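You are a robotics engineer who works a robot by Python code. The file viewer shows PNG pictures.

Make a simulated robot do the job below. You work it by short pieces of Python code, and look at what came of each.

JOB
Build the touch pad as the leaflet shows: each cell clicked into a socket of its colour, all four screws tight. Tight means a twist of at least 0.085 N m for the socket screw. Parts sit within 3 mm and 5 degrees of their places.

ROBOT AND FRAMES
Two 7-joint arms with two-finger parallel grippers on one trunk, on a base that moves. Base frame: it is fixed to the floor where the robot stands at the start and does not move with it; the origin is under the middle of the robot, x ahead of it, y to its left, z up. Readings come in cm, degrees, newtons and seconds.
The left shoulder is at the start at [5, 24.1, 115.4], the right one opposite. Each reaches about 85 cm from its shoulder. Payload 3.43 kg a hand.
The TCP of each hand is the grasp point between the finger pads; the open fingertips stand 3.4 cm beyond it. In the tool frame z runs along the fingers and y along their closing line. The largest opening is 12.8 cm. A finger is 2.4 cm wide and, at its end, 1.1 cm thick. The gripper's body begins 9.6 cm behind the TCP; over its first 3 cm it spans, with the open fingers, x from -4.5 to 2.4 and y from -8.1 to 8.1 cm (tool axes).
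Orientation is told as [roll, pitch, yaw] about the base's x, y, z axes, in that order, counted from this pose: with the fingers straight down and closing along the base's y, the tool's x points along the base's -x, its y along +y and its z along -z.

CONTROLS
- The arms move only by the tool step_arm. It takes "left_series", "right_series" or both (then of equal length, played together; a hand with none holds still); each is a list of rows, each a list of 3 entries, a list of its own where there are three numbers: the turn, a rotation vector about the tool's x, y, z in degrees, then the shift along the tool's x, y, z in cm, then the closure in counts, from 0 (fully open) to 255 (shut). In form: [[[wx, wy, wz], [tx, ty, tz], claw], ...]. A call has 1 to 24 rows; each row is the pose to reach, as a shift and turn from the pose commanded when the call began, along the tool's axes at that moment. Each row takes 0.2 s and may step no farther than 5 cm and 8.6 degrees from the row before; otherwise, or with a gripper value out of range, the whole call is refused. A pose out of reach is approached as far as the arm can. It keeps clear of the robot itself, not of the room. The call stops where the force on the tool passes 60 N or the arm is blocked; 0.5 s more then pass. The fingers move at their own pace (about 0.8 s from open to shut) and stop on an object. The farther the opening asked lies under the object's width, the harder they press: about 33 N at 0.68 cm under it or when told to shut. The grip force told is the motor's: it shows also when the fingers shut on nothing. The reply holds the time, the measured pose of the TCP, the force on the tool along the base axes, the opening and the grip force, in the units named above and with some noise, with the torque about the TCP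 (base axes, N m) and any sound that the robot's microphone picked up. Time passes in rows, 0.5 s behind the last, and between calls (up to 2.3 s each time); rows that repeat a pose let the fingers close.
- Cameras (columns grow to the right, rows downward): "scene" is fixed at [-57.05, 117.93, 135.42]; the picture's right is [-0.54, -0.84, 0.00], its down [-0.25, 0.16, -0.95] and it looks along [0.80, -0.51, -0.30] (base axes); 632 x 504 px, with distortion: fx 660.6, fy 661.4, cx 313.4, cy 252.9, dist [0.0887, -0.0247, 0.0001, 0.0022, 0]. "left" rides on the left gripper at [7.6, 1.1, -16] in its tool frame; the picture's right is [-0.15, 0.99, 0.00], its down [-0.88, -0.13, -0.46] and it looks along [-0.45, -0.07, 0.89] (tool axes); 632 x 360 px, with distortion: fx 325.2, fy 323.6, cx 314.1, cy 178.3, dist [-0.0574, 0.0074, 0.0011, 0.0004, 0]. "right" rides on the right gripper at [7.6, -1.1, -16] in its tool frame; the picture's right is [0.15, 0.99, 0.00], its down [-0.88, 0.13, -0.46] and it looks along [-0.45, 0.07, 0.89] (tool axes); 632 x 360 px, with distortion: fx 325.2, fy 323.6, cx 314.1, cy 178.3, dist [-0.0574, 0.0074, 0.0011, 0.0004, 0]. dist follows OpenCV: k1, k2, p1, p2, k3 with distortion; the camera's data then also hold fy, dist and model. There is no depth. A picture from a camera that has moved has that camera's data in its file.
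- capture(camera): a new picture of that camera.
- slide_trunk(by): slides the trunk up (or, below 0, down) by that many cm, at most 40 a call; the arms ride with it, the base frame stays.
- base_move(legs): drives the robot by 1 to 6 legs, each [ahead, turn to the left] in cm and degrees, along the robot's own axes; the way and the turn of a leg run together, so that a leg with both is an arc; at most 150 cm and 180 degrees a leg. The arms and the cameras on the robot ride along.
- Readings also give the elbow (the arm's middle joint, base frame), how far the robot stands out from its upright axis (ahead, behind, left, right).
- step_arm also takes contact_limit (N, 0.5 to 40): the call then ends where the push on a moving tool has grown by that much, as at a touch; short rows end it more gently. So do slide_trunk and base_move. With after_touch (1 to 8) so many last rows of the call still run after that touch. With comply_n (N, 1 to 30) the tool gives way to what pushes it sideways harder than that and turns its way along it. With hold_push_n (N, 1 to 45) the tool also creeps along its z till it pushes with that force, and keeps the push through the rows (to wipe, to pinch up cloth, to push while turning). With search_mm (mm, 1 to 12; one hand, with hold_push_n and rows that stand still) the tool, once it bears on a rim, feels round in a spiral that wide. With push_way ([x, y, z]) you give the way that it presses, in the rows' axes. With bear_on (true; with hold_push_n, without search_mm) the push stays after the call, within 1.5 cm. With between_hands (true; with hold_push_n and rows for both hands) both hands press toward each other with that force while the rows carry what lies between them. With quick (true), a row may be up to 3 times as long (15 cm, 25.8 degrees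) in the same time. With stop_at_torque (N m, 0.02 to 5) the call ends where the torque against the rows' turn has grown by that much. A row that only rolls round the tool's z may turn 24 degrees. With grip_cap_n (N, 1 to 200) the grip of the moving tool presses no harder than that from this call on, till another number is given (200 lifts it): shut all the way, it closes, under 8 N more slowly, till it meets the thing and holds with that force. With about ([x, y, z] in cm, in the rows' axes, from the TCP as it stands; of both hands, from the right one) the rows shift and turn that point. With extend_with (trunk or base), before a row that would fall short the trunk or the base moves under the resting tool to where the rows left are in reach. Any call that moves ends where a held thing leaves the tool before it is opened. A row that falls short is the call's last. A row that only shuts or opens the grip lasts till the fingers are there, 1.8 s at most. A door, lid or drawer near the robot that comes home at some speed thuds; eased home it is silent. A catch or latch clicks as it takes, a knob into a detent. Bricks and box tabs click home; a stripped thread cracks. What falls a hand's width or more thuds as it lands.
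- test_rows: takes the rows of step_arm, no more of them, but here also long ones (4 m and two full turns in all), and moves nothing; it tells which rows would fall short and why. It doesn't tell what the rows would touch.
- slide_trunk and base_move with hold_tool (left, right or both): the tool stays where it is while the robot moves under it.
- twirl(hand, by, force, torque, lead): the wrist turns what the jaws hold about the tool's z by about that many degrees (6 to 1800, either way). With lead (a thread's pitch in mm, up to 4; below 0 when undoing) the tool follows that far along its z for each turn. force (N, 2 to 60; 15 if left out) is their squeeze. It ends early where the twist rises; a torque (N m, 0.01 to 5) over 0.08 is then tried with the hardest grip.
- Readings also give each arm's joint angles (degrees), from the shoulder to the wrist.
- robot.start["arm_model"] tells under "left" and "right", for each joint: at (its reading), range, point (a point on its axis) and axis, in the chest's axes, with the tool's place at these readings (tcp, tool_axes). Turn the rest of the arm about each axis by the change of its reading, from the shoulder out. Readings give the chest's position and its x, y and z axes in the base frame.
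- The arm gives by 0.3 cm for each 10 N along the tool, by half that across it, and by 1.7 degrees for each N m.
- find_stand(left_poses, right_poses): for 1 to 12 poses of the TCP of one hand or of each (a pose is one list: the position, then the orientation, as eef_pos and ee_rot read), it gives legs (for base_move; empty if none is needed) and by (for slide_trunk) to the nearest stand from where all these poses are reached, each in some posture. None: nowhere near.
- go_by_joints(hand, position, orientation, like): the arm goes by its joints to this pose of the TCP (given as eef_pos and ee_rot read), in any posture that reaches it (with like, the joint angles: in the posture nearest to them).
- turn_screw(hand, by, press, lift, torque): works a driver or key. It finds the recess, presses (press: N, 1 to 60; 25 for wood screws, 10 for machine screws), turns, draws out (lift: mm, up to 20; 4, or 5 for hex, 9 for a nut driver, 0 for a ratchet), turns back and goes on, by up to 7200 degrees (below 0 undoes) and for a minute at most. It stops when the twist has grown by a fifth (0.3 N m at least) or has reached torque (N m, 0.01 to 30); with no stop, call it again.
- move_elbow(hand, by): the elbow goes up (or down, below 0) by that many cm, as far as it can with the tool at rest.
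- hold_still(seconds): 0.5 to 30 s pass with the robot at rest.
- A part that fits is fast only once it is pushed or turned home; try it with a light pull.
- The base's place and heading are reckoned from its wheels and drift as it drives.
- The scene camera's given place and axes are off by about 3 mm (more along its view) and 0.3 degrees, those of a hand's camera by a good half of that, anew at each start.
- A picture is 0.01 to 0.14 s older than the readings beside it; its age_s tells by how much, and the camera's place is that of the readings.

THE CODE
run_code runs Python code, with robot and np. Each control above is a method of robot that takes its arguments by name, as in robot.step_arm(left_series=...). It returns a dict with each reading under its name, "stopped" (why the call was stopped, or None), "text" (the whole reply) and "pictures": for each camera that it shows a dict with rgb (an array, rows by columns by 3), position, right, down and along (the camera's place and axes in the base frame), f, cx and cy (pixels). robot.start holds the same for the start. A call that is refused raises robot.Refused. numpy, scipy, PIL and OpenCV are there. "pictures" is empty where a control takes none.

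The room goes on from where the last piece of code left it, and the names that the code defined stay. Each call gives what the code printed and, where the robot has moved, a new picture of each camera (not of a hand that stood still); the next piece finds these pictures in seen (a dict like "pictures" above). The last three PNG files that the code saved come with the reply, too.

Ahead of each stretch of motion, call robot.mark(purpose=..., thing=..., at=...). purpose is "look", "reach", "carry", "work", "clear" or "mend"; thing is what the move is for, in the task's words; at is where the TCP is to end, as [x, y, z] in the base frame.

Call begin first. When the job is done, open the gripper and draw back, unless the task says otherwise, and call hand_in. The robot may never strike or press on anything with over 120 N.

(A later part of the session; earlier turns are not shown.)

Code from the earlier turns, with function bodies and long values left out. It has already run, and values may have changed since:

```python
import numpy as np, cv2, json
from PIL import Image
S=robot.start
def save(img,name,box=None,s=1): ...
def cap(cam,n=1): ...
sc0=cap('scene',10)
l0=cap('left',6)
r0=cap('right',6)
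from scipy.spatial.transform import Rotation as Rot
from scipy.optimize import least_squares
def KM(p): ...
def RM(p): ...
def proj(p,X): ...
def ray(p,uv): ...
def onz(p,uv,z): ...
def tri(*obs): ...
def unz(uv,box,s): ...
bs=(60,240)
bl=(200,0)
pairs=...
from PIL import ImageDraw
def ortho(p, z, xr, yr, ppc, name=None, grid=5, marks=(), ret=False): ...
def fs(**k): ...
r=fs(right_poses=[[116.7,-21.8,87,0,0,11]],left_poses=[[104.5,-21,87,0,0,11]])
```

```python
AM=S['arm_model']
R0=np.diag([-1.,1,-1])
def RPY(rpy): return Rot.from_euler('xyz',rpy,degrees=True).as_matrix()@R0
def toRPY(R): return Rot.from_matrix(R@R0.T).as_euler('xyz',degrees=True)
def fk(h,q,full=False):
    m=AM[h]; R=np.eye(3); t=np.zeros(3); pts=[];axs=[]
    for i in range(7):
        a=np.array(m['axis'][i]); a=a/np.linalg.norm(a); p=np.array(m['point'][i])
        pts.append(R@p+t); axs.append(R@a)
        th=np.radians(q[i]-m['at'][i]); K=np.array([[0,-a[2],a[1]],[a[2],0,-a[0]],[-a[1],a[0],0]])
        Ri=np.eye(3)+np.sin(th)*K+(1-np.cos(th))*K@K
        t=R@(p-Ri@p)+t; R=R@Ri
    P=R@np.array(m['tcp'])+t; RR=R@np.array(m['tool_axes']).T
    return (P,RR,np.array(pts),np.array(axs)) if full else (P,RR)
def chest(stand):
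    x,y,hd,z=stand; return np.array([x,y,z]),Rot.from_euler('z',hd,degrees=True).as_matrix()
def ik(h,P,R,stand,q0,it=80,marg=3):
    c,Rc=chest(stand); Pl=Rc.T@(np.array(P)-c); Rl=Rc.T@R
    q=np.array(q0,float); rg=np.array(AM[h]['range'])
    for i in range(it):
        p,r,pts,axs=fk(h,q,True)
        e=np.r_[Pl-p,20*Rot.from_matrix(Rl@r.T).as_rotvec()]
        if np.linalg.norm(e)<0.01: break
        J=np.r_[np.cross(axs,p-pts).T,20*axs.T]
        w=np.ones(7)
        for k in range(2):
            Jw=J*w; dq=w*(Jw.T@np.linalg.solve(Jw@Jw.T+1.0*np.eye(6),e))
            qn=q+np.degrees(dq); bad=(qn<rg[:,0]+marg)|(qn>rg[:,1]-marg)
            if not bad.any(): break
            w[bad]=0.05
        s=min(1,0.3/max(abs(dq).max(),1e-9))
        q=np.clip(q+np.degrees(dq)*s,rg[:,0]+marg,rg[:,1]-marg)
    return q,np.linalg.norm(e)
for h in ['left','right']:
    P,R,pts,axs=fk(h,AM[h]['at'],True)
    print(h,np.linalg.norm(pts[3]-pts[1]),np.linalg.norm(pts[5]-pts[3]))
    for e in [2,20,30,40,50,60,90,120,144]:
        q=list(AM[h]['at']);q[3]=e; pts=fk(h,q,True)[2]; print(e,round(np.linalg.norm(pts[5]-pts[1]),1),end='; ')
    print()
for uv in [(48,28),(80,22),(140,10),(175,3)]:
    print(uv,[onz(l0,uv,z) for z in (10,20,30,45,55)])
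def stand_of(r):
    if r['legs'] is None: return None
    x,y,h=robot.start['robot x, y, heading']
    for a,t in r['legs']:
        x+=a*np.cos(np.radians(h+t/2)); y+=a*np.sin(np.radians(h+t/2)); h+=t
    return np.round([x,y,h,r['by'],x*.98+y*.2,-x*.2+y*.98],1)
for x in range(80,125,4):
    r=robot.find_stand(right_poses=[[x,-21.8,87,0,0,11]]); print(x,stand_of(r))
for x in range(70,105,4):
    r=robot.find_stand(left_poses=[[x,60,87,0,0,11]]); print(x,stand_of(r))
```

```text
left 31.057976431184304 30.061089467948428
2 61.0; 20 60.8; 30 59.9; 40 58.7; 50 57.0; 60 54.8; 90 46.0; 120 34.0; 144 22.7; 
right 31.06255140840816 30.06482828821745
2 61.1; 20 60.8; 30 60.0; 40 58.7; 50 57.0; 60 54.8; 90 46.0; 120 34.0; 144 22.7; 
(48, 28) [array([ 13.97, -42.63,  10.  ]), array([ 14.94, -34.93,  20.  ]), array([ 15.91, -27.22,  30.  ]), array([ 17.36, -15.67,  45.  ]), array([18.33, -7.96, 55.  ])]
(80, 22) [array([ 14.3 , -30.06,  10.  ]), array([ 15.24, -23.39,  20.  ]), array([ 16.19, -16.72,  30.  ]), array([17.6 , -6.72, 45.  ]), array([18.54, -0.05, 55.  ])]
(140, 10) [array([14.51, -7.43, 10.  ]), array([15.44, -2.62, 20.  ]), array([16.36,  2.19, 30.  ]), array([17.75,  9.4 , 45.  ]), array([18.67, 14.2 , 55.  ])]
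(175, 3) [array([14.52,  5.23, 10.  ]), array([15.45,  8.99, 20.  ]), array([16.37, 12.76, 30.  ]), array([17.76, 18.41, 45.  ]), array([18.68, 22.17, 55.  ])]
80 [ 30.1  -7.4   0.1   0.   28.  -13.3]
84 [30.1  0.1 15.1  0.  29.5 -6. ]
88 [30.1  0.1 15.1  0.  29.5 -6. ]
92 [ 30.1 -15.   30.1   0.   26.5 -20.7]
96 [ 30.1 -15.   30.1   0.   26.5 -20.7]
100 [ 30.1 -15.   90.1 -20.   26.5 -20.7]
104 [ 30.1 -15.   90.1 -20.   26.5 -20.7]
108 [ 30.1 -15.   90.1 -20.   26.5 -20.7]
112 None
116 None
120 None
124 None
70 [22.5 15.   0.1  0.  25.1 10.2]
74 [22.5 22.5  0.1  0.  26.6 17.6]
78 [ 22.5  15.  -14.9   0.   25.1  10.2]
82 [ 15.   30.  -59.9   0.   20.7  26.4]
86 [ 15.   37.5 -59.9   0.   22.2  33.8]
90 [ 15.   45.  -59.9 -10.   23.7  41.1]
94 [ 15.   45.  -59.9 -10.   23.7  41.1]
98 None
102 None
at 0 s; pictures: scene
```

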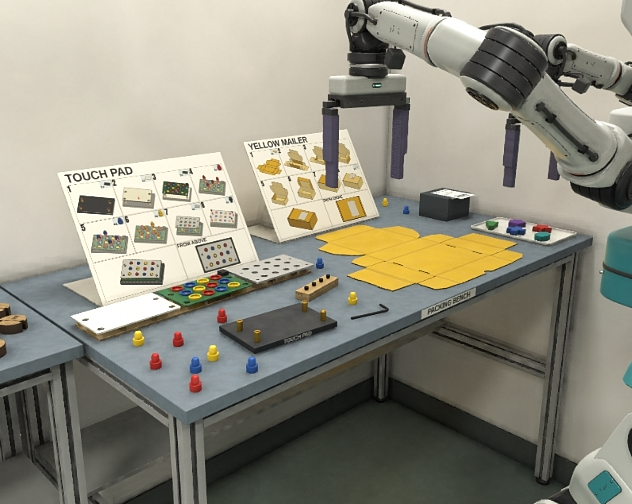

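```python
bc=(300,160)
pairs={'star':((1088,302),(93,472)),'teal':((1090,337),(165,428)),'slot1':((797,415),(506,481)),'slot2':((558,503),(815,468)),'notch':((835,497),(648,351)),'yel':((238,598),(1208,445))}
for k,(a,b) in pairs.items():
    print(k,*tri((sc0,unz(a,bc,4.5)),(r0,unz(b,(0,0),2.2))), onz(r0,unz(b,(0,0),2.2),83.0), onz(sc0,unz(a,bc,4.5),83.0))
U=np.array([np.cos(np.radians(11.6)),np.sin(np.radians(11.6)),0]);V=np.array([-U[1],U[0],0])
def uvz(P): return np.array([P@U,P@V,P[2]])
for k,a in {'corner':(388,153),'rfront':(1318,347),'boxFL':(660,274),'boxRL':(537,250),'boxFR':(762,250),'leafR':(357,254),'yel':(383,205),'blue':(478,239)}.items():
    P=onz(sc0,unz(a,bc,4.5),82.8); print(k,P,uvz(P))
P=onz(sc0,unz((660,274),bc,4.5),82.8)
for h in [6,7,8,9,10]: print(h,(proj(sc0,P+[0,0,h])-bc+.5)*4.5)
save(sc0['rgb'],'a.png',(330,120,490,240),8)
# leaflet corners
for k,a in {'leaf1 BL':(103,305),'leaf1 BR':(259,260),'leaf2 BL':(280,243)}.items():
    P=onz(sc0,a,82.8); print(k,P,uvz(P))
def onv(p,uv,v):
    d=ray(p,uv); return p['position']+d*(v-p['position']@V)/(d@V)
print(uvz(onv(sc0,(57,173),uvz(onz(sc0,(103,305),82.8))[1])),uvz(onv(sc0,(347,129),-32)))
```

```text
star [ 62.65 -35.75  85.34] [array([1.7, 0.3]), array([2. , 2.3])] [ 64.16 -38.16  83.  ] [ 68.74 -42.8   83.  ]
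teal [ 58.13 -30.11  85.04] [array([0.8, 0.1]), array([0.9, 1.1])] [ 59.39 -31.8   83.  ] [ 63.02 -36.05  83.  ]
slot1 [59.97 -7.4  83.39] [array([0.3, 0.2]), array([0.2, 0.5])] [60.16 -7.51 83.  ] [60.99 -8.37 83.  ]
slot2 [56.   14.18 83.04] [array([0.7, 0.6]), array([0.5, 1.2])] [55.81 14.06 83.  ] [56.48 13.97 83.  ]
notch [48.58  1.39 83.26] [array([0.5, 0.3]), array([0.4, 0.9])] [48.56  1.32 83.  ] [49.31  0.78 83.  ]
yel [49.23 40.09 84.96] [array([1. , 1.1]), array([1.1, 2. ])] [49.86 41.62 83.  ] [54.05 36.85 83.  ]
corner [130.97 -33.62  82.8 ] [121.53 -59.27  82.8 ]
rfront [ 54.37 -46.5   82.8 ] [ 43.91 -56.48  82.8 ]
boxFL [ 89.98 -24.96  82.8 ] [ 83.12 -42.55  82.8 ]
boxRL [ 99.74 -22.35  82.8 ] [ 93.21 -41.95  82.8 ]
boxFR [ 91.05 -35.72  82.8 ] [ 82.01 -53.3   82.8 ]
leafR [105.8  -10.83  82.8 ] [101.46 -31.89  82.8 ]
yel [116.68 -21.8   82.8 ] [109.92 -44.82  82.8 ]
blue [104.53 -20.93  82.8 ] [ 98.19 -41.52  82.8 ]
6 [665.99 189.88]
7 [666.93 175.62]
8 [667.87 161.32]
9 [668.81 146.97]
10 [669.76 132.57]
leaf1 BL [76.94 85.19 82.8 ] [92.5  67.98 82.8 ]
leaf1 BR [86.28 43.14 82.8 ] [93.19 24.91 82.8 ]
leaf2 BL [96.62 31.04 82.8 ] [100.88  10.98  82.8 ]
[107.49  67.98 108.79] [116.22 -32.   109.12]
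at 0 s; pictures: a.png
```

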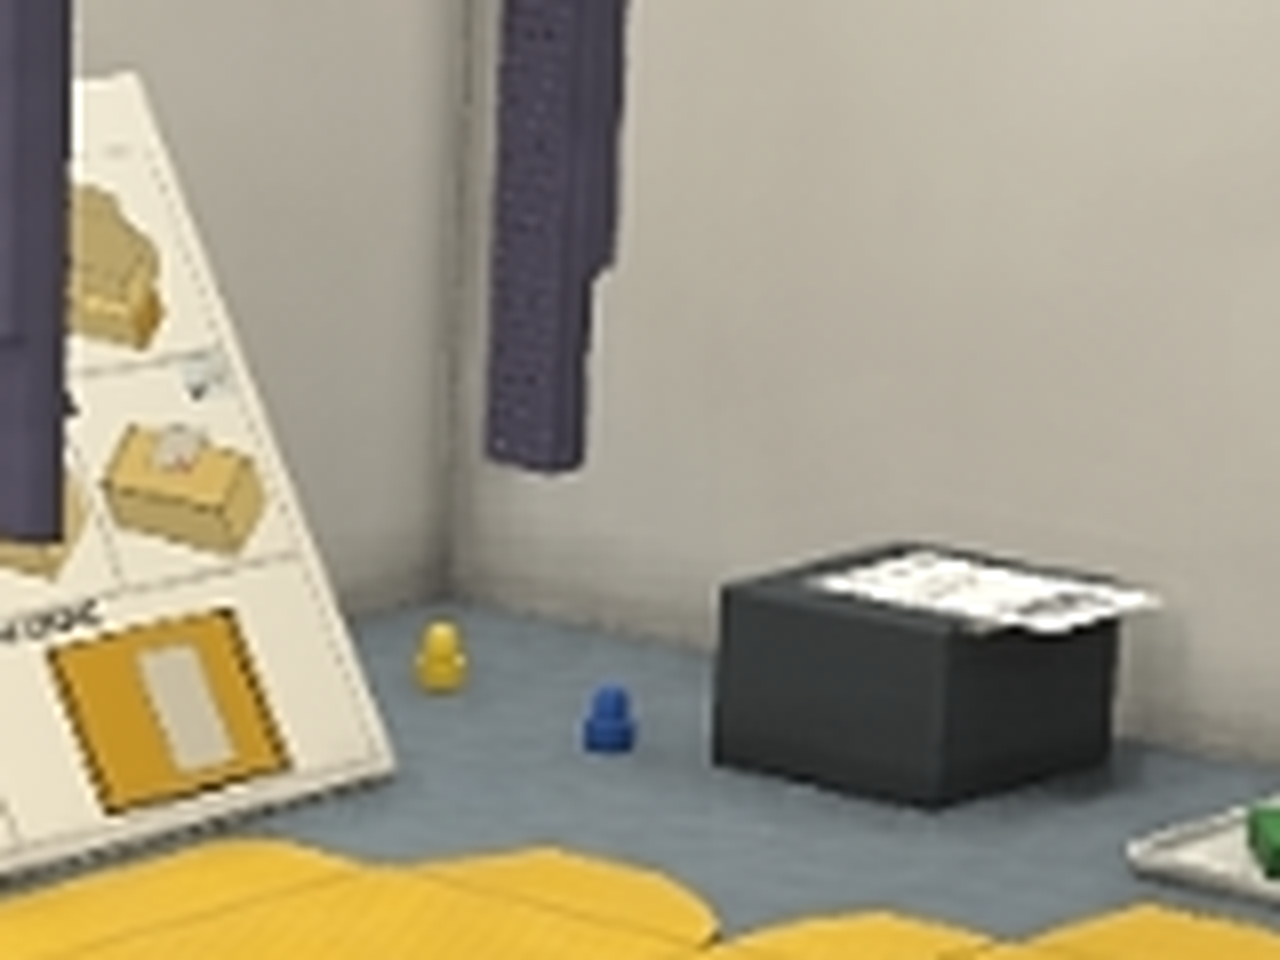

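```python
B=11.6
def W(u,v,z=0): return U*u+V*v+np.array([0,0,z])
def stW(u,v,h,z): p=W(u,v); return (p[0],p[1],h+B,z)
Lp={'white':(81.9,68.2),'green':(82,49.2),'c1':(48,63.7),'c2':(49,74),'c3':(60,74.5),'c4':(70,72),'s1':(53.3,45),'s2':(54.3,55.4),'s3':(60,44.5)}
Rp={'grey':(82.2,30),'pad':(57.2,49.9),'b':(78.5,17.5),'y':(56,22),'s2':(54.3,55.4),'s4':(61,54.7),'p':(60,57.3),'key':(50,32)}
res=[]
for u in np.arange(16,28,1.):
  for v in np.arange(15,48,1.):
    for h in range(-30,31,5):
      for z in [95,100,105,110,115.4]:
        c,s=np.cos(np.radians(h)),np.sin(np.radians(h))
        out=[]
        for sg,PP in ((1,Lp),(-1,Rp)):
            sh=np.array([u+5*c-sg*24.1*s,v+5*s+sg*24.1*c])
            d=np.linalg.norm(np.array(list(PP.values()))-sh,axis=1)
            d1=np.r_[np.hypot(d,111-z),np.hypot(d,116-z)]
            out+= [d1.min(),d1.max()]
        m=min((out[0]-24)/2.5,60.5-out[1],(out[2]-24)/2.5,60.5-out[3])
        res.append((m,u,v,h,z,*out))
res.sort(reverse=True)
for r in res[:25]: print(np.array(r))
```

```text
[ 1.11 27.   32.   10.   95.   26.77 59.24 28.59 57.72]
[ 1.06 27.   31.   10.   95.   27.06 59.44 29.05 58.56]
[ 1.01 27.   33.   10.   95.   26.53 59.05 28.15 56.89]
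[ 0.98 25.   33.    5.   95.   26.46 58.95 31.4  59.26]
[ 0.93 27.   34.   10.   95.   26.32 58.94 27.74 56.06]
[ 0.9  25.   34.    5.   95.   26.24 58.78 31.02 58.46]
[ 0.86 27.   35.   10.   95.   26.14 59.11 27.37 55.24]
[  0.85  27.    25.    15.   110.    26.51  59.61  26.13  58.85]
[  0.85  27.    25.    15.   115.4   26.5   59.47  26.12  58.71]
[ 0.84 27.   30.   10.   95.   27.37 59.66 29.54 59.4 ]
[ 0.82 25.   35.    5.   95.   26.06 58.95 30.66 57.66]
[ 0.8  27.   36.   10.   95.   26.   59.29 27.02 54.43]
[ 0.8  24.   34.    5.   95.   27.01 59.7  31.79 58.94]
[  0.79  26.    29.    10.   100.    25.98  59.26  28.45  59.11]
[ 0.79 26.   32.    5.   95.   25.97 58.23 31.07 59.62]
[ 0.76 25.   36.    5.   95.   25.91 59.13 30.33 57.11]
[  0.76  25.    31.    10.   100.    26.12  59.74  28.15  57.82]
[ 0.76 27.   37.   10.   95.   25.9  59.49 26.71 53.62]
[  0.76  24.    27.    10.   115.4   26.23  59.68  29.04  59.74]
[ 0.74 27.   38.   10.   95.   25.84 59.71 26.43 52.82]
[  0.73  25.    32.    10.   100.    25.82  59.54  27.67  56.98]
[ 0.72 25.   37.    5.   95.   25.8  59.33 30.03 56.81]
[  0.72  24.    28.    10.   110.    25.79  59.55  28.45  58.99]
[  0.71  24.    28.    10.   115.4   25.78  59.41  28.44  58.85]
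[  0.71  27.    24.    15.   115.4   27.04  59.79  26.86  59.64]
at 0 s; pictures: none, as the robot has not moved
```

```python
def margins(h,q):
    rg=np.array(AM[h]['range']); return np.minimum(q-rg[:,0],rg[:,1]-q)
def nullsweep(h,P,R,stand,q0,n=40,step=5):
    q,e=ik(h,P,R,stand,q0,marg=1)
    if e>0.1: return []
    out=[q]
    for sg in (1,-1):
        qq=q.copy(); prev=None
        for i in range(n):
            p,r,pts,axs=fk(h,qq,True); J=np.r_[np.cross(axs,p-pts).T,20*axs.T]
            nv=np.linalg.svd(J)[2][-1]
            if prev is None: nv=nv*sg*np.sign(nv[np.argmax(abs(nv))])
            elif nv@prev<0: nv=-nv
            prev=nv
            qn=qq+nv*step
            if margins(h,qn).min()<1: break
            qq,e=ik(h,P,R,stand,qn,marg=1,it=10)
            if e>0.1: break
            out.append(qq)
    return out
def best(h,P,R,stand,q0=None):
    qs=nullsweep(h,P,R,stand,AM[h]['at'] if q0 is None else q0)
    if not qs: return None
    q=max(qs,key=lambda q:margins(h,q).min()); return q
for st in [(24,33,5,115.4),(24,33,5,105),(24,33,5,95),(22,36,-3,105)]:
    print(st); s=stW(*st)
    for h,PP in (('left',Lp),('right',Rp)):
        for k,p in PP.items():
            yaw=B+(-90 if (h=='left' and k in('white','green')) else 90 if k in ('grey','pad') else 0)
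            q=best(h,W(*p,88.5),RPY([0,0,yaw]),s)
            print('  ',h,k,None if q is None else (np.round(q),round(margins(h,q).min()),np.round(fk(h,q,True)[2][3])))
```

```text
(24, 33, 5, 115.4)
   left white None
   left green None
   left c1 None
   left c2 (array([ 130.,   99., -134.,  133.,   82.,  -91.,   32.]), 11, array([ 3., 55., -3.]))
   left c3 (array([-39., 119.,  19., 112., 104., -61.,  28.]), 27, array([16., 51., 11.]))
   left c4 (array([-55., 137.,  29.,  91., 119., -58.,  21.]), 10, array([25., 45., 12.]))
   left s1 None
   left s2 (array([-55., 137.,  43., 134.,  95., -58.,  74.]), 10, array([25., 44., 12.]))
   left s3 None
   right grey None
   right pad (array([  88.,  -11.,  -94.,   83.,  -91.,   86., -170.]), 2, array([ 35., -16.,  -1.]))
   right b (array([  98.,   35., -109.,   83.,  -81.,   77., -128.]), 38, array([ 31., -40.,   3.]))
   right y (array([ 76.,  43., -83., 133., -99.,  95., -86.]), 11, array([ 29., -44.,  -6.]))
   right s2 None
   right s4 (array([ 84., -21., -90.,  62., -96.,  89., -92.]), 2, array([ 33., -11.,  -3.]))
   right p None
   right key (array([ 138.,   -6., -132.,  130.,  -61.,   31.,  -76.]), 14, array([ 27., -20.,  22.]))
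(24, 33, 5, 105)
   left white None
   left green None
   left c1 (array([ -2., 126.,  10., 143., 119., -66.,  46.]), 1, array([ 8., 49., 18.]))
   left c2 (array([ 33., 104., -23., 132., 106., -90.,  30.]), 12, array([ 3., 54.,  7.]))
   left c3 (array([-30., 114.,  30., 111., 109., -82.,  26.]), 33, array([13., 52., 11.]))
   left c4 (array([-49., 131.,  42.,  90., 116., -77.,  22.]), 16, array([22., 47., 13.]))
   left s1 None
   left s2 (array([-52., 128.,  64., 132., 111., -79.,  68.]), 12, array([22., 47., 12.]))
   left s3 None
   right grey None
   right pad (array([  93.,  -12.,  -79.,   82.,  -89.,  100., -171.]), 1, array([ 35., -16.,   2.]))
   right b (array([ 114.,   33., -114.,   82.,  -69.,   83., -131.]), 32, array([ 30., -39.,  10.]))
   right y (array([101.,  43., -86., 131., -76.,  93., -86.]), 13, array([ 29., -44.,   5.]))
   right s2 None
   right s4 (array([101., -21., -89.,  60., -79.,  92., -93.]), 2, array([ 33., -11.,   6.]))
   right p None
   right key (array([ 154.,    4., -125.,  128.,  -34.,   45.,  -98.]), 16, array([ 20., -25.,  27.]))
(24, 33, 5, 95)
   left white None
   left green None
   left c1 (array([ -33.,  107.,   70.,  133.,  126., -104.,   57.]), 11, array([12., 53.,  9.]))
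   left c2 (array([ 21., 126.,  -5., 123., 128., -87.,  19.]), 21, array([ 0., 49., 18.]))
   left c3 (array([-17., 122.,  28., 103., 122., -90.,  21.]), 25, array([12., 50., 16.]))
   left c4 (array([-49., 130.,  59.,  82., 115., -96.,  22.]), 17, array([22., 47., 13.]))
   left s1 None
   left s2 (array([-47., 128.,  78., 124., 124., -94.,  65.]), 19, array([21., 47., 14.]))
   left s3 None
   right grey None
   right pad None
   right b (array([ 127.,   28., -120.,   74.,  -56.,   90., -138.]), 25, array([ 28., -37.,  16.]))
   right y (array([125.,  41., -92., 123., -56.,  94., -93.]), 21, array([ 25., -43.,  14.]))
   right s2 None
   right s4 None
   right p None
   right key (array([131.,  21., -92., 120., -50.,  83., -79.]), 24, array([ 27., -33.,  20.]))
(22, 36, -3, 105)
   left white (array([-64., 144.,  50.,  60., 120., -82., -72.]), 2, array([29., 41., 10.]))
   left green None
   left c1 None
   left c2 (array([ 117.,  102.,  -97.,  137.,  101., -108.,   40.]), 7, array([ 1., 55., -2.]))
   left c3 (array([ -8., 116.,   5., 116., 113., -76.,  29.]), 28, array([ 9., 52., 14.]))
   left c4 (array([-42., 124.,  37.,  95., 114., -78.,  28.]), 23, array([18., 49., 12.]))
   left s1 (array([-62., 145.,  77., 129., 110., -79.,  93.]), 2, array([29., 40., 12.]))
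   left s2 (array([-54., 124.,  67., 134., 109., -82.,  76.]), 10, array([20., 49., 10.]))
   left s3 None
   right grey None
   right pad None
   right b (array([ 109.,   21., -111.,   65.,  -68.,   85., -143.]), 29, array([ 33., -33.,   9.]))
   right y (array([103.,  38., -89., 123., -77.,  92., -99.]), 21, array([ 30., -42.,   6.]))
   right s2 None
   right s4 None
   right p None
   right key (array([ 148.,    6., -124.,  123.,  -41.,   49., -104.]), 21, array([ 23., -26.,  26.]))
at 0 s; pictures: none, as the robot has not moved
```

```python
for h in ['left','right']:
    P,R,pts,axs=fk(h,np.zeros(7),True); print(h,P,'\n',R,'\n',np.c_[pts,axs])
```

```text
left [  5.01  24.12 -84.59] 
 [[-1.  0. -0.]
 [ 0.  1. -0.]
 [ 0. -0. -1.]] 
 [[  5.    17.68   0.     0.    -1.     0.  ]
 [  5.    24.12   0.     1.     0.     0.  ]
 [  5.    24.12  -9.29  -0.     0.     1.  ]
 [  7.    24.12 -30.99   0.    -1.     0.  ]
 [  5.    24.12 -40.6   -0.     0.     1.  ]
 [  5.    24.12 -60.99  -0.    -1.     0.  ]
 [  5.    24.12 -66.49   0.     0.     1.  ]]
right [  5.02 -24.12 -84.6 ] 
 [[-1.  0.  0.]
 [ 0.  1.  0.]
 [-0.  0. -1.]] 
 [[  5.   -17.67   0.     0.    -1.     0.  ]
 [  5.   -24.11   0.    -1.     0.    -0.  ]
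 [  5.   -24.12  -9.3    0.     0.    -1.  ]
 [  7.   -24.12 -31.    -0.    -1.    -0.  ]
 [  5.   -24.12 -40.6    0.     0.    -1.  ]
 [  5.01 -24.12 -61.    -0.    -1.    -0.  ]
 [  5.02 -24.12 -66.5    0.     0.    -1.  ]]
at 0 s; pictures: none, as the robot has not moved
```

```python
PSI=np.radians(np.arange(-180,180,4.))
RG=np.array(AM['left']['range'])
_q4=np.linspace(7.6,150,600)
def _w(q4):
    a=np.radians(q4); return np.array([2-2*np.cos(a)+30*np.sin(a),0*a,-31-2*np.sin(a)-30*np.cos(a)])
_d=np.linalg.norm(_w(_q4),axis=0)
def allik(h,P,R,stand,psi=PSI):
    """returns Q[branch(4),npsi,7], elbow[npsi,3] (world)"""
    s=1 if h=='left' else -1
    c,Rc=chest(stand); Pl=Rc.T@(np.array(P,float)-c); Rl=Rc.T@R
    sh=np.array([5,24.12*s,0]); w=Pl-23.6*Rl[:,2]-sh; d=np.linalg.norm(w)
    if d>_d[0] or d<_d[-1]: return None,None
    q4=np.interp(-d,-_d,_q4); wl=_w(q4); n=w/d; nl=wl/np.linalg.norm(wl)
    el=np.array([2,0,-31.]); al=el-nl*(el@nl); al/=np.linalg.norm(al); bl=np.cross(nl,al)
    up=np.array([0,0,1.])-n*n[2]; up/=np.linalg.norm(up); out=np.cross(up,n)*s
    a=np.cos(psi)[:,None]*up+np.sin(psi)[:,None]*out; b=np.cross(n,a)
    R3=n[None,:,None]*nl[None,None,:]+a[:,:,None]*al[None,None,:]+b[:,:,None]*bl[None,None,:]
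    e=Rot.from_matrix(R3).as_euler('YXZ',degrees=True)
    q123=np.c_[-e[:,0],s*e[:,1],s*e[:,2]]
    alt=np.c_[q123[:,0]+180,180-q123[:,1],q123[:,2]+180]
    R4=R3@Rot.from_euler('y',-q4,degrees=True).as_matrix()
    f=Rot.from_matrix(np.transpose(R4,(0,2,1))@Rl@R0).as_euler('ZYZ',degrees=True)
    q567=np.c_[s*f[:,0],-f[:,1],s*f[:,2]]
    alt2=np.c_[q567[:,0]+180,-q567[:,1],q567[:,2]+180]
    wr=lambda x:(x+180)%360-180
    Q=np.array([np.c_[wr(A),np.full(len(psi),q4),wr(Bq)] for A in (q123,alt) for Bq in (q567,alt2)])
    return Q,(R3@el+sh)@Rc.T+c
def mg(Q): return np.minimum(Q-RG[:,0],RG[:,1]-Q).min(-1)
def bestq(h,P,R,stand,br=None):
    Q,E=allik(h,P,R,stand)
    if Q is None: return -99,None,None,None
    M=mg(Q)
    if br is not None: M=np.where(np.isin(np.arange(4),br)[:,None],M,-99)
    b,i=np.unravel_index(np.argmax(M),M.shape); return M[b,i],b,np.degrees(PSI[i]),Q[b,i]
import warnings; warnings.filterwarnings('ignore')
for h in ['left','right']:
    Q,E=allik(h,S[h+'_eef_pos'],RPY(S[h+'_ee_rot']),(0.03,-.06,0,115.43))
    D=np.linalg.norm(Q-np.array(AM[h]['at']),axis=-1); b,i=np.unravel_index(np.argmin(D),D.shape); print(h,b,np.degrees(PSI[i]),Q[b,i],E[i])
for st in [(24,33,5,115.4),(24,33,5,100)]:
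    print(st); s=stW(*st)
    for h,PP in (('left',Lp),('right',Rp)):
        for k,p in PP.items():
            for yaw in ([-90,90] if k in('white','green','grey','pad') else [0]):
                m,b,ps,q=bestq(h,W(*p,88.5),RPY([0,0,B+yaw]),s)
                print('  ',h,k,yaw,round(m),b,ps,None if q is None else np.round(q))
```

```text
left 2 76.0 [   9.92  121.61    4.     92.58  122.53 -101.93    4.39] [  4.18  50.39 131.9 ]
right 1 88.0 [107.41   7.96 -77.17  92.15 -71.75 103.94 -91.61] [ 34.45 -26.54 125.12]
(24, 33, 5, 115.4)
   left white -90 36 1 72.0 [  96.   31. -111.   54.  -75.   79.  106.]
   left white 90 36 1 72.0 [  96.   31. -111.   54.  -75.   79.  -74.]
   left green -90 35 0 72.0 [  95.   12. -109.   56.  104.  -79.  -54.]
   left green 90 35 0 72.0 [  95.   12. -109.   56.  104.  -79.  126.]
   left c1 0 -1 0 76.0 [ 133.   75. -145.  145.   85.  -74.   60.]
   left c2 0 11 0 96.00000000000001 [-41.  79.  38. 133.  81. -93.  31.]
   left c3 0 32 0 84.0 [  98.   76. -106.  112.   89.  -82.   30.]
   left c4 0 35 0 80.0 [  97.   57. -106.   91.   94.  -80.   28.]
   left s1 0 14 0 48.00000000000001 [ 125.   18. -131.  130.  102.  -49.   90.]
   left s2 0 10 0 59.99999999999999 [ 124.   44. -135.  134.   95.  -60.   74.]
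   left s3 0 28 0 64.0 [ 110.   24. -118.  116.   99.  -65.   80.]
   right grey -90 34 1 76.0 [  94.   11. -105.   58.  -79.   80.  -39.]
   right grey 90 34 0 76.0 [  94.   11. -105.   58.  101.  -80.  -39.]
   right pad -90 12 1 96.00000000000001 [ 83. -11. -89.  83. -97.  91.   9.]
   right pad 90 12 0 96.00000000000001 [ 83. -11. -89.  83.  83. -91.   9.]
   right b 0 37 0 76.0 [  97.   35. -107.   83.   98.  -78.   52.]
   right y 0 11 0 52.0 [ 125.   29. -134.  133.   99.  -52.   94.]
   right s2 0 0 0 96.00000000000001 [ 83. -23. -90.  72.  83. -91. 100.]
   right s4 0 2 0 96.00000000000001 [ 84. -21. -89.  62.  83. -90.  88.]
   right p 0 -4 0 96.00000000000001 [ 84. -27. -89.  55.  83. -90.  86.]
   right key 0 14 0 28.0 [ 137.   -5. -132.  130.  118.  -32.  105.]
(24, 33, 5, 100)
   left white -90 24 0 64.0 [ 114.   27. -121.   48.  119.  -91.  -79.]
   left white 90 24 0 64.0 [ 114.   27. -121.   48.  119.  -91.  101.]
   left green -90 27 0 56.0 [ 115.    8. -120.   50.  126.  -88.  -61.]
   left green 90 27 0 56.0 [ 115.    8. -120.   50.  126.  -88.  119.]
   left c1 0 5 0 84.0 [ 159.   73. -133.  139.  119.  -94.   55.]
   left c2 0 16 2 59.99999999999999 [ 18. 129. -13. 128. 125. -75.  18.]
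   left c3 0 29 2 72.0 [-23. 117.  30. 108. 115. -86.  24.]
   left c4 0 24 0 76.0 [ 125.   53. -119.   87.  110.  -91.   24.]
   left s1 0 19 0 40.0 [ 151.   23. -126.  125.  138.  -62.   66.]
   left s2 0 15 0 59.99999999999999 [ 148.   46. -129.  129.  125.  -75.   59.]
   left s3 0 32 0 59.99999999999999 [ 130.   27. -111.  112.  123.  -77.   70.]
   right grey -90 28 0 56.0 [ 116.    6. -119.   53.  126.  -87.  134.]
   right grey 90 28 0 56.0 [ 116.    6. -119.   53.  126.  -87.  -46.]
   right pad -90 12 1 72.0 [113. -11. -90.  79. -67.  90.   5.]
   right pad 90 12 0 72.0 [113. -11. -90.  79. 113. -90.   5.]
   right b 0 28 0 64.0 [ 122.   30. -119.   79.  119.  -85.   45.]
   right y 0 16 0 48.00000000000001 [ 150.   33. -127.  128.  132.  -67.   74.]
   right s2 0 0 0 68.0 [115. -23. -91.  68. 115. -89.  95.]
   right s4 0 1 0 76.0 [109. -22. -89.  57. 108. -94.  84.]
   right p 0 -5 0 72.0 [111. -28. -91.  49. 111. -94.  82.]
   right key 0 19 0 36.0 [ 150.   13. -115.  125.  141.  -60.   88.]
at 0 s; pictures: none, as the robot has not moved
```

```python
PS2=np.radians(np.arange(20,125,8.))
def mbest(h,P,R,s):
    Q,E=allik(h,P,R,s,PS2)
    if Q is None: return -30
    M=np.minimum(Q[:2]-RG[:,0],RG[:,1]-Q[:2])[...,:6].copy()
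    M[...,3]=np.minimum(M[...,3],(Q[:2,:,3]-25)*0.7)
    return M.min(-1).max()
Lp={'white':(81.9,68.2),'green':(82,49.2),'c1':(48,63.7),'c2':(49,74),'s1':(53.3,45),'s2':(54.3,55.4),'p1':(52.5,42.6),'scr':(67.3,26)}
Rp={'grey':(82.2,30),'pad':(57.2,49.9),'y':(56,22),'key':(50,32),'s':(54,48.5)}
res=[];Rd=RPY([0,0,B])
for u in [21,23,25,26.5]:
  for v in np.arange(24,42,2.):
    for h in range(-5,21,5):
      for z in [100,107,115.4]:
        s=stW(u,v,h,z)
        ms=[mbest(hh,W(*p,89.5),Rd,s) for hh,PP in (('left',Lp),('right',Rp)) for p in PP.values()]
        res.append((min(ms),u,v,h,z,*ms))
res.sort(reverse=True)
print(list(Lp),list(Rp))
for r in res[:20]: print(np.round(r))
print([np.round(r) for r in res if r[4]>115][:5])
for st in [(26,-16,40,115.4),(26,-16,50,115.4),(26,-16,60,115.4),(26,-19,60,115.4),(26,-16,75,115.4)]:
    s=stW(*st); print(st,np.round(s,1))
    for k,P,rpy in [('yel25',W(108.8,-44.8,86.5),[0,-25,B]),('yel30',W(108.6,-44.8,86.5),[0,-30,B]),('blue',W(98.2,-41.5,87.5),[0,0,B]),('drop',W(56,21,86.5),[0,-28,B+75])]:
        m,b,ps,q=bestq('right',P,RPY(rpy),s,br=[1]); print('   ',k,round(m),ps,None if q is None else np.round(q))
```

```text
['white', 'green', 'c1', 'c2', 's1', 's2', 'p1', 'scr'] ['grey', 'pad', 'y', 'key', 's']
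[  7.  25.  34.  10. 100.  12.  11.   7.   7.  23.  19.  24.   7.  29.  19.  10.  14.  21.]
[  6.  23.  36.   5. 100.  13.  10.   7.   6.  24.  19.  25.   8.  19.  17.  17.  17.  20.]
[  6.  21.  32.   5. 107.   6.  10.   7.  11.  20.  18.  20.  16.  11.  10.  19.  21.  12.]
[  6.  26.  26.  15. 115.   6.  18.   8.  23.  13.  15.  12.  18.  33.   9.   7.  17.  10.]
[  6.  25.  32.  10. 100.  10.  13.   8.   6.  21.  18.  22.  11.  27.  15.  12.  17.  17.]
[  6.  25.  30.  10. 100.   8.  13.  10.   6.  20.  18.  20.  15.  24.  11.  14.  20.  13.]
[  6.  25.  28.  10. 107.  11.  18.   6.  11.  14.  14.  14.  19.  26.   8.  12.  19.   9.]
[  6.  23.  34.  10. 107.   8.   7.   6.  16.  22.  18.  23.   6.  27.  20.   9.  11.  21.]
[  6.  26.  32.  15. 100.   7.  10.  10.  13.  22.  20.  23.   6.  27.  20.   6.  12.  21.]
[  6.  23.  32.  10. 107.   6.   9.   7.  18.  20.  18.  21.  10.  25.  16.  11.  15.  17.]
[  6.  21.  34.   5. 107.   8.   8.   6.  11.  22.  18.  22.  12.  14.  14.  17.  18.  16.]
[  6.  23.  32.  10. 115.   7.  10.   6.  17.  19.  17.  20.  10.  26.  16.   9.  13.  17.]
[  5.  21.  30.   5. 115.   5.  12.   7.  19.  17.  16.  18.  20.   9.   6.  20.  24.   9.]
[  5.  21.  32.   5. 115.   8.  11.   5.  17.  19.  16.  19.  16.  12.  10.  18.  20.  12.]
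[  5.  26.  28.  15. 107.   8.  16.   7.  18.  15.  15.  15.  14.  33.  13.   5.  14.  14.]
[  5.  21.  36.   5. 107.  10.   6.   5.  13.  24.  18.  25.   7.  17.  18.  16.  15.  20.]
[  5.  26.  34.  10. 100.  17.  17.   5.   6.  20.  16.  21.   8.  29.  19.   8.  12.  20.]
[  5.  23.  30.  10. 115.   5.  11.   7.  19.  18.  17.  18.  14.  24.  12.  11.  17.  14.]
[  5.  25.  28.  10. 115.  12.  19.   5.  19.  12.  13.  12.  20.  26.   8.  10.  18.   9.]
[  5.  26.  26.  15. 107.   5.  16.   9.  11.  14.  16.  14.  18.  32.   9.   8.  18.  10.]
[array([  6.,  26.,  26.,  15., 115.,   6.,  18.,   8.,  23.,  13.,  15.,  12.,  18.,  33.,   9.,   7.,  17.,  10.]), array([  6.,  23.,  32.,  10., 115.,   7.,  10.,   6.,  17.,  19.,  17.,  20.,  10.,  26.,  16.,   9.,  13.,  17.]), array([  5.,  21.,  30.,   5., 115.,   5.,  12.,   7.,  19.,  17.,  16.,  18.,  20.,   9.,   6.,  20.,  24.,   9.]), array([  5.,  21.,  32.,   5., 115.,   8.,  11.,   5.,  17.,  19.,  16.,  19.,  16.,  12.,  10.,  18.,  20.,  12.]), array([  5.,  23.,  30.,  10., 115.,   5.,  11.,   7.,  19.,  18.,  17.,  18.,  14.,  24.,  12.,  11.,  17.,  14.])]
(26, -16, 40, 115.4) [ 28.7 -10.4  51.6 115.4]
    yel25 42 -80.0 [ 87.  27. 104.  56. 104.  61. 130.]
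    yel30 46 -88.0 [ 83.  23.  99.  64. 118.  62. 124.]
    blue 35 -76.0 [ 93.  21. 103.  63.  81.  79. 137.]
    drop 32 100.0 [  75.    9.  -89.   98. -128.   74. -124.]
(26, -16, 50, 115.4) [ 28.7 -10.4  61.6 115.4]
    yel25 47 -88.0 [ 83.  38. 100.  62. 113.  67. 124.]
    yel30 44 -84.0 [ 85.  36. 103.  68. 118.  63. 116.]
    blue 41 -68.0 [100.  33. 106.  69.  74.  74. 131.]
    drop 36 76.0 [  94.   19. -109.  108. -121.   62. -105.]
(26, -16, 60, 115.4) [ 28.7 -10.4  71.6 115.4]
    yel25 44 -92.0 [ 77.  51. 102.  62. 117.  71. 120.]
    yel30 42 -88.0 [ 80.  49. 105.  69. 122.  68. 113.]
    blue 44 -64.0 [106.  48. 103.  71.  71.  71. 126.]
    drop 27 68.0 [ 102.   28. -119.  117. -122.   59.  -93.]
(26, -19, 60, 115.4) [ 29.3 -13.4  71.6 115.4]
    yel25 45 -88.0 [ 82.  47. 102.  67. 115.  68. 120.]
    yel30 42 -84.0 [ 84.  45. 105.  73. 119.  65. 112.]
    blue 43 -64.0 [105.  43. 104.  74.  72.  71. 128.]
    drop 34 76.0 [  94.   28. -110.  110. -122.   63. -101.]
(26, -16, 75, 115.4) [ 28.7 -10.4  86.6 115.4]
    yel25 53 -64.0 [115.  79.  92.  55.  94.  59. 114.]
    yel30 53 -64.0 [113.  78.  94.  62. 103.  57. 105.]
    blue 44 -59.99999999999999 [126.  70.  84.  65.  67.  70. 123.]
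    drop 13 64.0 [ 111.   45. -132.  131. -129.   61.  -81.]
at 0 s; pictures: none, as the robot has not moved
```

```python
for st in [(25.5,-12,50,115.4),(25.5,-14,52,115.4),(25.5,-10,50,115.4)]:
    s=stW(*st); print(st,np.round(s,1))
    for k,P,rpy in [('yel30',W(108.6,-44.8,86.5),[0,-30,B-8]),('yel30h',W(103,-44,97),[0,-30,B-8]),('blue',W(98.2,-41.5,87.5),[0,0,B]),('blueh',W(98.2,-41.5,97.5),[0,0,B]),('drop',W(56,21,86.5),[0,-30,B+45])]:
        Q,E=allik('right',P,RPY(rpy),s,np.radians([0,40,80,120]))
        if Q is None: print(k,None); continue
        for i in range(4): print('   ',k,np.round(Q[1,i]),round(mg(Q[1,i])),np.round(uvz(E[i])))
print(uvz(onz(r0,unz((425,178),(0,0),2.2),1)),uvz(onz(r0,unz((1165,145),(0,0),2.2),1)),uvz(onz(sc0,(545,482),1)))
print([uvz(onz(r0,unz(a,(0,0),2.2),0)) for a in [(358,0),(412,250)]])
```

```text
(25.5, -12, 50, 115.4) [ 27.4  -6.6  61.6 115.4]
    yel30 [142.  61. 132.  63.  19.  21. 150.] 15 [ 75. -34. 125.]
    yel30 [-175.   75.  125.   63.  -60.   29. -161.] -109 [ 71. -43. 122.]
    yel30 [ -77.   78.   65.   63.  -99.   49. -155.] -11 [ 68. -47. 114.]
    yel30 [ -23.   65.   47.   63. -128.   68. -165.] 7 [ 67. -45. 104.]
    yel30h [163.  44. 114.  84.  20.  22. 148.] 7 [ 69. -33. 135.]
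    yel30h [-160.   55.  116.   84.  -62.   32. -155.] -94 [ 65. -44. 131.]
    yel30h [-110.   65.  102.   84.  -97.   59. -148.] -44 [ 62. -50. 120.]
    yel30h [ -47.   64.   75.   84. -123.   84. -157.] 15 [ 64. -49. 107.]
    blue [144.  57. 131.  63.   0.  54. 161.] 11 [ 74. -33. 127.]
    blue [ 179.   71.  134.   63.  -47.   62. -177.] -9 [ 71. -42. 124.]
    blue [ -97.   80.   86.   63.  -84.   81. -168.] -31 [ 69. -46. 116.]
    blue [ -20.   70.   45.   63. -118.  101. -171.] 1 [ 69. -44. 106.]
    blueh [154.  49. 122.  62.   0.  64. 161.] 11 [ 72. -32. 132.]
    blueh [-178.   61.  134.   62.  -42.   72. -179.] -112 [ 69. -41. 129.]
    blueh [-137.   76.  130.   62.  -78.   90. -168.] -71 [ 68. -46. 121.]
    blueh [ -31.   79.   61.   62. -113.  110. -170.] 2 [ 70. -44. 111.]
    drop [ 139.  -28. -151.  112.  -98.   21.  -41.] -5 [ 48.   1. 135.]
    drop [ 119.   -2. -133.  112. -109.   53.  -54.] 14 [ 63.  -1. 129.]
    drop [  90.   14. -107.  112. -125.   83.  -71.] 32 [ 71.  -4. 115.]
    drop [  57.   15.  -74.  112. -150.  106.  -95.] 9 [68. -8. 99.]
(25.5, -14, 52, 115.4) [ 27.8  -8.6  63.6 115.4]
    yel30 [145.  61. 129.  66.  19.  19. 151.] 18 [ 75. -35. 126.]
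    yel30 [-168.   74.  119.   66.  -64.   28. -156.] -102 [ 71. -44. 122.]
    yel30 [ -80.   75.   67.   66. -101.   50. -152.] -14 [ 68. -48. 114.]
    yel30 [ -27.   63.   51.   66. -129.   69. -162.] 10 [ 67. -46. 104.]
    yel30h [164.  43. 112.  87.  20.  20. 149.] 6 [ 69. -34. 136.]
    yel30h [-158.   54.  114.   87.  -64.   32. -151.] -92 [ 65. -45. 131.]
    yel30h [-109.   63.  101.   87.  -98.   59. -145.] -43 [ 63. -52. 120.]
    yel30h [ -49.   62.   77.   87. -124.   85. -155.] 17 [ 64. -50. 107.]
    blue [147.  56. 128.  66.   0.  52. 162.] 10 [ 75. -34. 128.]
    blue [-176.   70.  128.   66.  -47.   61. -174.] -110 [ 71. -43. 125.]
    blue [ -97.   78.   86.   66.  -84.   81. -165.] -31 [ 69. -47. 116.]
    blue [ -25.   68.   50.   66. -118.  102. -169.] 3 [ 69. -45. 106.]
    blueh [157.  48. 120.  65.   0.  63. 162.] 10 [ 72. -33. 133.]
    blueh [-174.   60.  131.   65.  -43.   71. -176.] -108 [ 69. -42. 130.]
    blueh [-131.   74.  125.   65.  -78.   90. -166.] -65 [ 69. -47. 121.]
    blueh [ -38.   77.   68.   65. -113.  111. -168.] 4 [ 70. -46. 111.]
    drop [ 138.  -28. -153.  109.  -92.   21.  -47.] -6 [ 48.  -0. 134.]
    drop [ 118.   -2. -134.  109. -108.   53.  -56.] 13 [ 63.  -1. 129.]
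    drop [  90.   14. -106.  109. -125.   83.  -72.] 32 [ 71.  -4. 115.]
    drop [  57.   14.  -73.  109. -150.  106.  -96.] 9 [68. -8. 99.]
(25.5, -10, 50, 115.4) [ 27.   -4.7  61.6 115.4]
    yel30 [143.  64. 130.  60.  20.  23. 148.] 17 [ 74. -33. 124.]
    yel30 [-170.   76.  121.   60.  -55.   29. -168.] -104 [ 71. -41. 121.]
    yel30 [ -77.   77.   64.   60.  -96.   49. -160.] -11 [ 68. -45. 113.]
    yel30 [ -25.   65.   49.   60. -126.   67. -168.] 4 [ 67. -43. 104.]
    yel30h [164.  45. 111.  82.  22.  23. 145.] 6 [ 69. -32. 135.]
    yel30h [-158.   56.  113.   82.  -58.   33. -160.] -92 [ 64. -43. 131.]
    yel30h [-109.   64.  101.   82.  -95.   58. -152.] -43 [ 62. -49. 120.]
    yel30h [ -49.   64.   78.   82. -122.   83. -160.] 12 [ 63. -47. 107.]
    blue [145.  59. 129.  60.   0.  55. 159.] 13 [ 74. -32. 127.]
    blue [-178.   72.  130.   60.  -46.   63. -180.] -112 [ 71. -40. 123.]
    blue [ -95.   80.   84.   60.  -84.   81. -171.] -29 [ 69. -44. 116.]
    blue [ -22.   70.   48.   60. -119.  101. -175.] -3 [ 69. -42. 107.]
    blueh [155.  51. 121.  59.   0.  66. 159.] 13 [ 72. -31. 132.]
    blueh [-176.   63.  132.   59.  -42.   73.  178.] -110 [ 69. -39. 128.]
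    blueh [-135.   76.  128.   59.  -78.   90. -172.] -69 [ 68. -44. 121.]
    blueh [ -36.   79.   66.   59. -114.  110. -174.] -2 [ 70. -43. 112.]
    drop [ 140.  -27. -151.  117. -106.   21.  -33.] -4 [ 48.   2. 135.]
    drop [ 120.   -1. -134.  117. -112.   54.  -51.] 13 [ 64.   1. 130.]
    drop [  91.   17. -107.  117. -126.   85.  -68.] 27 [ 72.  -3. 115.]
    drop [  56.   17.  -74.  117. -150.  108.  -94.] 7 [69. -7. 99.]
[ 48.99 -51.43   1.  ] [49.69 75.04  1.  ] [ 48.2 -53.8   1. ]
[array([ 20.9 , -56.75,   0.  ]), array([ 61.67, -56.93,  -0.  ])]
at 0 s; pictures: none, as the robot has not moved
```

```python
def relrows(P0,Rr0,poses,claw):
    rows=[]
    for i,(P,R) in enumerate(poses):
        c=claw[i] if hasattr(claw,'__len__') else claw
        rows.append([[float(x) for x in Rot.from_matrix(Rr0.T@R).as_rotvec(degrees=True)],[float(x) for x in Rr0.T@(np.array(P)-P0)],int(round(c))])
    return rows
def tochest(P,R,s,s2):
    c,Rc=chest(s); c2,Rc2=chest(s2); return Rc2@Rc.T@(P-c)+c2, Rc2@Rc.T@R
now=(0.03,-.06,0.1,115.43)
for st in [(26,-9,33,115.4),(26,-9,25,115.4)]:
    s=stW(*st); print(st,np.round(s,1))
    way=[('yelh',W(100,-42,99),[0,-35,B-8]),('yel',W(108.3,-44.6,86.3),[0,-35,B-8]),('yelh',W(100,-42,99),[0,-35,B-8]),('mid',W(80,-10,97),[0,-35,B+20]),('drop',W(56,21,86.3),[0,-35,B+55]),('mid',W(80,-10,97),[0,-15,B+20]),('blueh',W(97,-41,96),[0,0,B]),('blue',W(98.2,-41.5,87.5),[0,0,B])]
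    for k,P,rpy in way:
        Q,E=allik('right',P,RPY(rpy),s,np.radians([60,80,100,120,140]))
        if Q is None: print(k,None); continue
        print('  ',k,np.round(mg(Q[1])),[tuple(np.round(uvz(e)[1:]).astype(int).tolist()) for e in E],np.round(Q[1,2]))
    rows=relrows(np.array(S['right_eef_pos']),RPY(S['right_ee_rot']),[tochest(P,RPY(r),s,now) for k,P,r in way],0)
    r=robot.test_rows(right_series=rows); print(r['text'],r.keys())
```

```text
(26, -9, 33, 115.4) [ 27.3  -3.6  44.6 115.4]
   yelh [-109.  -86.   20.   23.   13.] [(-50, 127), (-53, 120), (-53, 113), (-51, 107), (-46, 101)] [ -46.   84.   56.   91. -116.   72. -141.]
   yel [ 7. 22. 18. 11.  2.] [(-46, 117), (-47, 113), (-47, 108), (-45, 104), (-42, 100)] [  35.   73.  -32.   60. -118.   54. -154.]
   yelh [-109.  -86.   20.   23.   13.] [(-50, 127), (-53, 120), (-53, 113), (-51, 107), (-46, 101)] [ -46.   84.   56.   91. -116.   72. -141.]
   mid [-7.  8.  8.  8. -2.] [(-42, 130), (-44, 121), (-44, 111), (-41, 102), (-36, 95)] [  65.   70.  -60.  136. -125.   90. -107.]
   drop [20. 27. 21. 10. -3.] [(-7, 122), (-10, 114), (-12, 106), (-13, 99), (-14, 93)] [  73.    7.  -95.  111. -143.   86.  -96.]
   mid [ -0.  25.  19.   2. -13.] [(-39, 130), (-42, 122), (-41, 113), (-38, 105), (-33, 99)] [  79.   65.  -69.  119. -102.   96. -115.]
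   blueh [-12.   5.   5.   3.  -3.] [(-44, 124), (-46, 120), (-46, 115), (-44, 111), (-42, 108)] [  87.   75.  -76.   56.  -97.   99. -167.]
   blue [-1.  2.  2. -1. -7.] [(-43, 119), (-45, 115), (-45, 111), (-43, 108), (-41, 105)] [  65.   71.  -59.   50. -101.   90. -170.]
every row is in reach dict_keys(['stopped', 'text', 'every row is in reach', 'pictures'])
(26, -9, 25, 115.4) [ 27.3  -3.6  36.6 115.4]
   yelh [-24.   6.  32.  24.  14.] [(-51, 127), (-53, 120), (-53, 114), (-51, 107), (-47, 102)] [  67.   80.  -58.   86. -117.   72. -140.]
   yel [20. 20. 16. 10.  3.] [(-46, 116), (-47, 112), (-47, 108), (-45, 105), (-43, 102)] [  61.   62.  -59.   51. -117.   53. -156.]
   yelh [-24.   6.  32.  24.  14.] [(-51, 127), (-53, 120), (-53, 114), (-51, 107), (-47, 102)] [  67.   80.  -58.   86. -117.   72. -140.]
   mid [ 9. 15. 15. 12.  1.] [(-42, 129), (-44, 121), (-44, 111), (-41, 103), (-36, 96)] [  75.   58.  -71.  129. -126.   89. -109.]
   drop [13. 19. 22. 12. -1.] [(-10, 121), (-12, 114), (-14, 106), (-15, 99), (-16, 93)] [  74.   -1.  -95.  104. -141.   82. -101.]
   mid [ 14.  33.  20.   4. -10.] [(-39, 130), (-41, 122), (-41, 114), (-38, 106), (-33, 99)] [  83.   52.  -73.  111. -103.   95. -118.]
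   blueh [-0.  3.  3.  1. -4.] [(-43, 123), (-45, 119), (-45, 116), (-44, 113), (-41, 110)] [  90.   59.  -79.   46.  -98.   98. -169.]
   blue [-4. -2. -2. -4. -8.] [(-42, 117), (-43, 115), (-43, 112), (-42, 109), (-40, 107)] [  77.   55.  -71.   38. -101.   89. -174.]
every row is in reach dict_keys(['stopped', 'text', 'every row is in reach', 'pictures'])
at 0 s; pictures: scene
```

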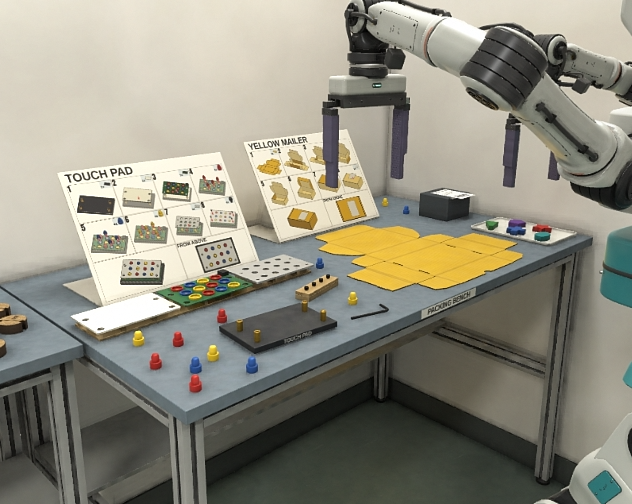

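```python
from scipy.spatial.transform import Slerp
from scipy.ndimage import gaussian_filter1d
ST=dict(S); LOG=[]
def upd(r,show=True,hands=('left','right')):
    global ST
    for k,v in r.items():
        if k not in('pictures',): ST[k]=v
    LOG.append({k:v for k,v in r.items() if k!='pictures'})
    if show:
        extra=[l for l in r['text'].split('\n') if not l.startswith(('left_','right_','chest','stands','trunk','robot x','clock'))]
        print('t',r.get('clock'),'stopped:',r['stopped'],extra,'base',r.get('robot x, y, heading'),'chest',r.get('chest position'))
        for h in hands:
            if h+'_eef_pos' in r: print(' ',h,r[h+'_eef_pos'],r[h+'_ee_rot'],'F',r[h+'_force'],'T',r[h+'_ft_torque'],'gap',r[h+'_finger_gap'],r[h+'_grip_force'],'q',np.round(r[h+'_joint angles']).astype(int).tolist(),'elb',np.round(uvz(np.array(r[h+'_elbow']))))
    return r
def pose(h): return np.array(ST[h+'_eef_pos'],float),RPY(ST[h+'_ee_rot'])
def stand(): c=ST['chest position']; return (c[0],c[1],ST['robot x, y, heading'][2],c[2])
CL={'left':0,'right':0}
def g2c(g): return float(np.clip(255*(1-g/12.8),0,255))
def plan(h,way,v=4.2,w=7.5,blend=3.0,ramp=2.0,start=None,n=None):
    """way: list of (P,R,gap or None). rounded corners, eased ends"""
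    P0,Rr=pose(h) if start is None else start
    Ps=[P0]+[np.array(a[0],float) for a in way]; Rs=[Rr]+[a[1] for a in way]; Cs=[CL[h]]
    for a in way: Cs.append(Cs[-1] if len(a)<3 or a[2] is None else g2c(a[2]))
    s=[0]
    for i in range(1,len(Ps)):
        s.append(s[-1]+max(np.linalg.norm(Ps[i]-Ps[i-1])/v,np.degrees(Rot.from_matrix(Rs[i-1].T@Rs[i]).magnitude())/w,1e-3))
    s=np.array(s); N=400; t=np.linspace(0,s[-1],N)
    X=np.stack([np.interp(t,s,np.array(Ps)[:,k]) for k in range(3)],1)
    Qn=Slerp(s,Rot.from_matrix(Rs))(np.clip(t,0,s[-1])).as_quat()
    for i in range(1,N):
        if Qn[i]@Qn[i-1]<0: Qn[i]*=-1
    Y=np.c_[X,Qn]
    if len(way)>1 and blend>0:
        sig=blend/v/2/(s[-1]/N); pad=min(N-1,int(4*sig)+1)
        Yp=np.r_[2*Y[0]-Y[pad:0:-1],Y,2*Y[-1]-Y[-2:-pad-2:-1]]
        Y=gaussian_filter1d(Yp,sig,axis=0,mode='nearest')[pad:pad+N]; Y[0]=np.r_[X[0],Qn[0]];Y[-1]=np.r_[X[-1],Qn[-1]]
    C=np.interp(t,s,Cs)
    if n is None: n=int(np.ceil(s[-1]+ramp))
    k=np.arange(n)+.5; sp=np.minimum(1,np.minimum(k,n-k)/max(ramp,1e-6)); tt=np.cumsum(sp); tt=tt/tt[-1]*s[-1]
    out=[];cl=[]
    for x in tt:
        y=np.array([np.interp(x,t,Y[:,j]) for j in range(7)]); out.append((y[:3],Rot.from_quat(y[3:]).as_matrix())); cl.append(np.interp(x,t,C))
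    return out,cl
def run(pl,show=True,**kw):
    """pl: {hand:(poses,claws)}"""
    n=max(len(p[0]) for p in pl.values()); base={h:pose(h) for h in pl}
    pl={h:(list(p[0])+[p[0][-1]]*(n-len(p[0])),list(p[1])+[p[1][-1]]*(n-len(p[1]))) for h,p in pl.items()}
    nc=int(np.ceil(n/24)); cuts=np.linspace(0,n,nc+1).round().astype(int)
    for a,b in zip(cuts[:-1],cuts[1:]):
        args={h+'_series':relrows(*base[h],p[0][a:b],p[1][a:b]) for h,p in pl.items()}
        r=robot.step_arm(**args,**kw)
        for h,p in pl.items(): base[h]=p[0][b-1]; CL[h]=int(round(p[1][b-1]))
        upd(r,show and (b==n or r['stopped'] is not None),tuple(pl))
        if r['stopped']: break
    return r
def go(h,way,show=True,kw={},**k): return run({h:plan(h,way,**k)},show,**kw)
def test(h,pl):
    ps,cl=pl; idx=np.unique(np.linspace(0,len(ps)-1,min(24,len(ps))).round().astype(int))
    r=robot.test_rows(**{h+'_series':relrows(*pose(h),[ps[i] for i in idx],[cl[i] for i in idx])}); print('test:',r['text'][:600])
def sim_legs(s0,legs,n=20):
    x,y,h=s0; out=[]
    for a,t in legs:
        for i in range(n):
            hm=np.radians(h+t/n/2); x+=a/n*np.cos(hm); y+=a/n*np.sin(hm); h+=t/n; out.append((x,y,h))
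    return np.array(out)
tg=stW(26.2,-8,35,115.4)
f=lambda p:sim_legs(ST['robot x, y, heading'],[[p[0],p[1]],[6,p[2]]])[-1]-np.array(tg[:3])
p=least_squares(f,[22,-12,58]).x; legs=[[round(p[0],1),round(p[1],1)],[6,round(p[2],1)]]; print(legs,tg)
robot.mark(purpose='reach',thing='far yellow cell',at=[float(x) for x in W(108.5,-44.7,86.3)])
r=upd(robot.base_move(legs=legs))
```

```text
[[np.float64(22.1), np.float64(-20.4)], [6, np.float64(66.9)]] (np.float64(27.27349490867053), np.float64(-2.568360462770478), 46.6, 115.4)
t 8.9 stopped: stopped in leg 2: the robot was blocked (the scanner: something stands in the base's way); the commanded pose is now the measured one ['stops so far: 1', "stopped in leg 2: the robot was blocked (the scanner: something stands in the base's way); the commanded pose is now the measured one"] base [26.73, -2.98, 45.2] chest [26.8, -2.79, 115.35]
  left [14.92, 55.89, 115.5] [-0.1, 0.0, 45.2] F [1.1, -0.4, 0.3] T [0.03, 0.0, 0.0] gap 12.79 0.1 q [10, 121, 4, 93, 122, -102, 5] elb [  1.  36. 132.]
  right [51.38, 25.33, 109.39] [0.0, 0.0, 45.3] F [0.9, -0.5, -1.0] T [-0.01, -0.02, 0.02] gap 12.82 0.0 q [107, 8, -76, 92, -72, 105, -92] elb [ 69. -11. 125.]
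at 9 s; pictures: scene, right, left
```

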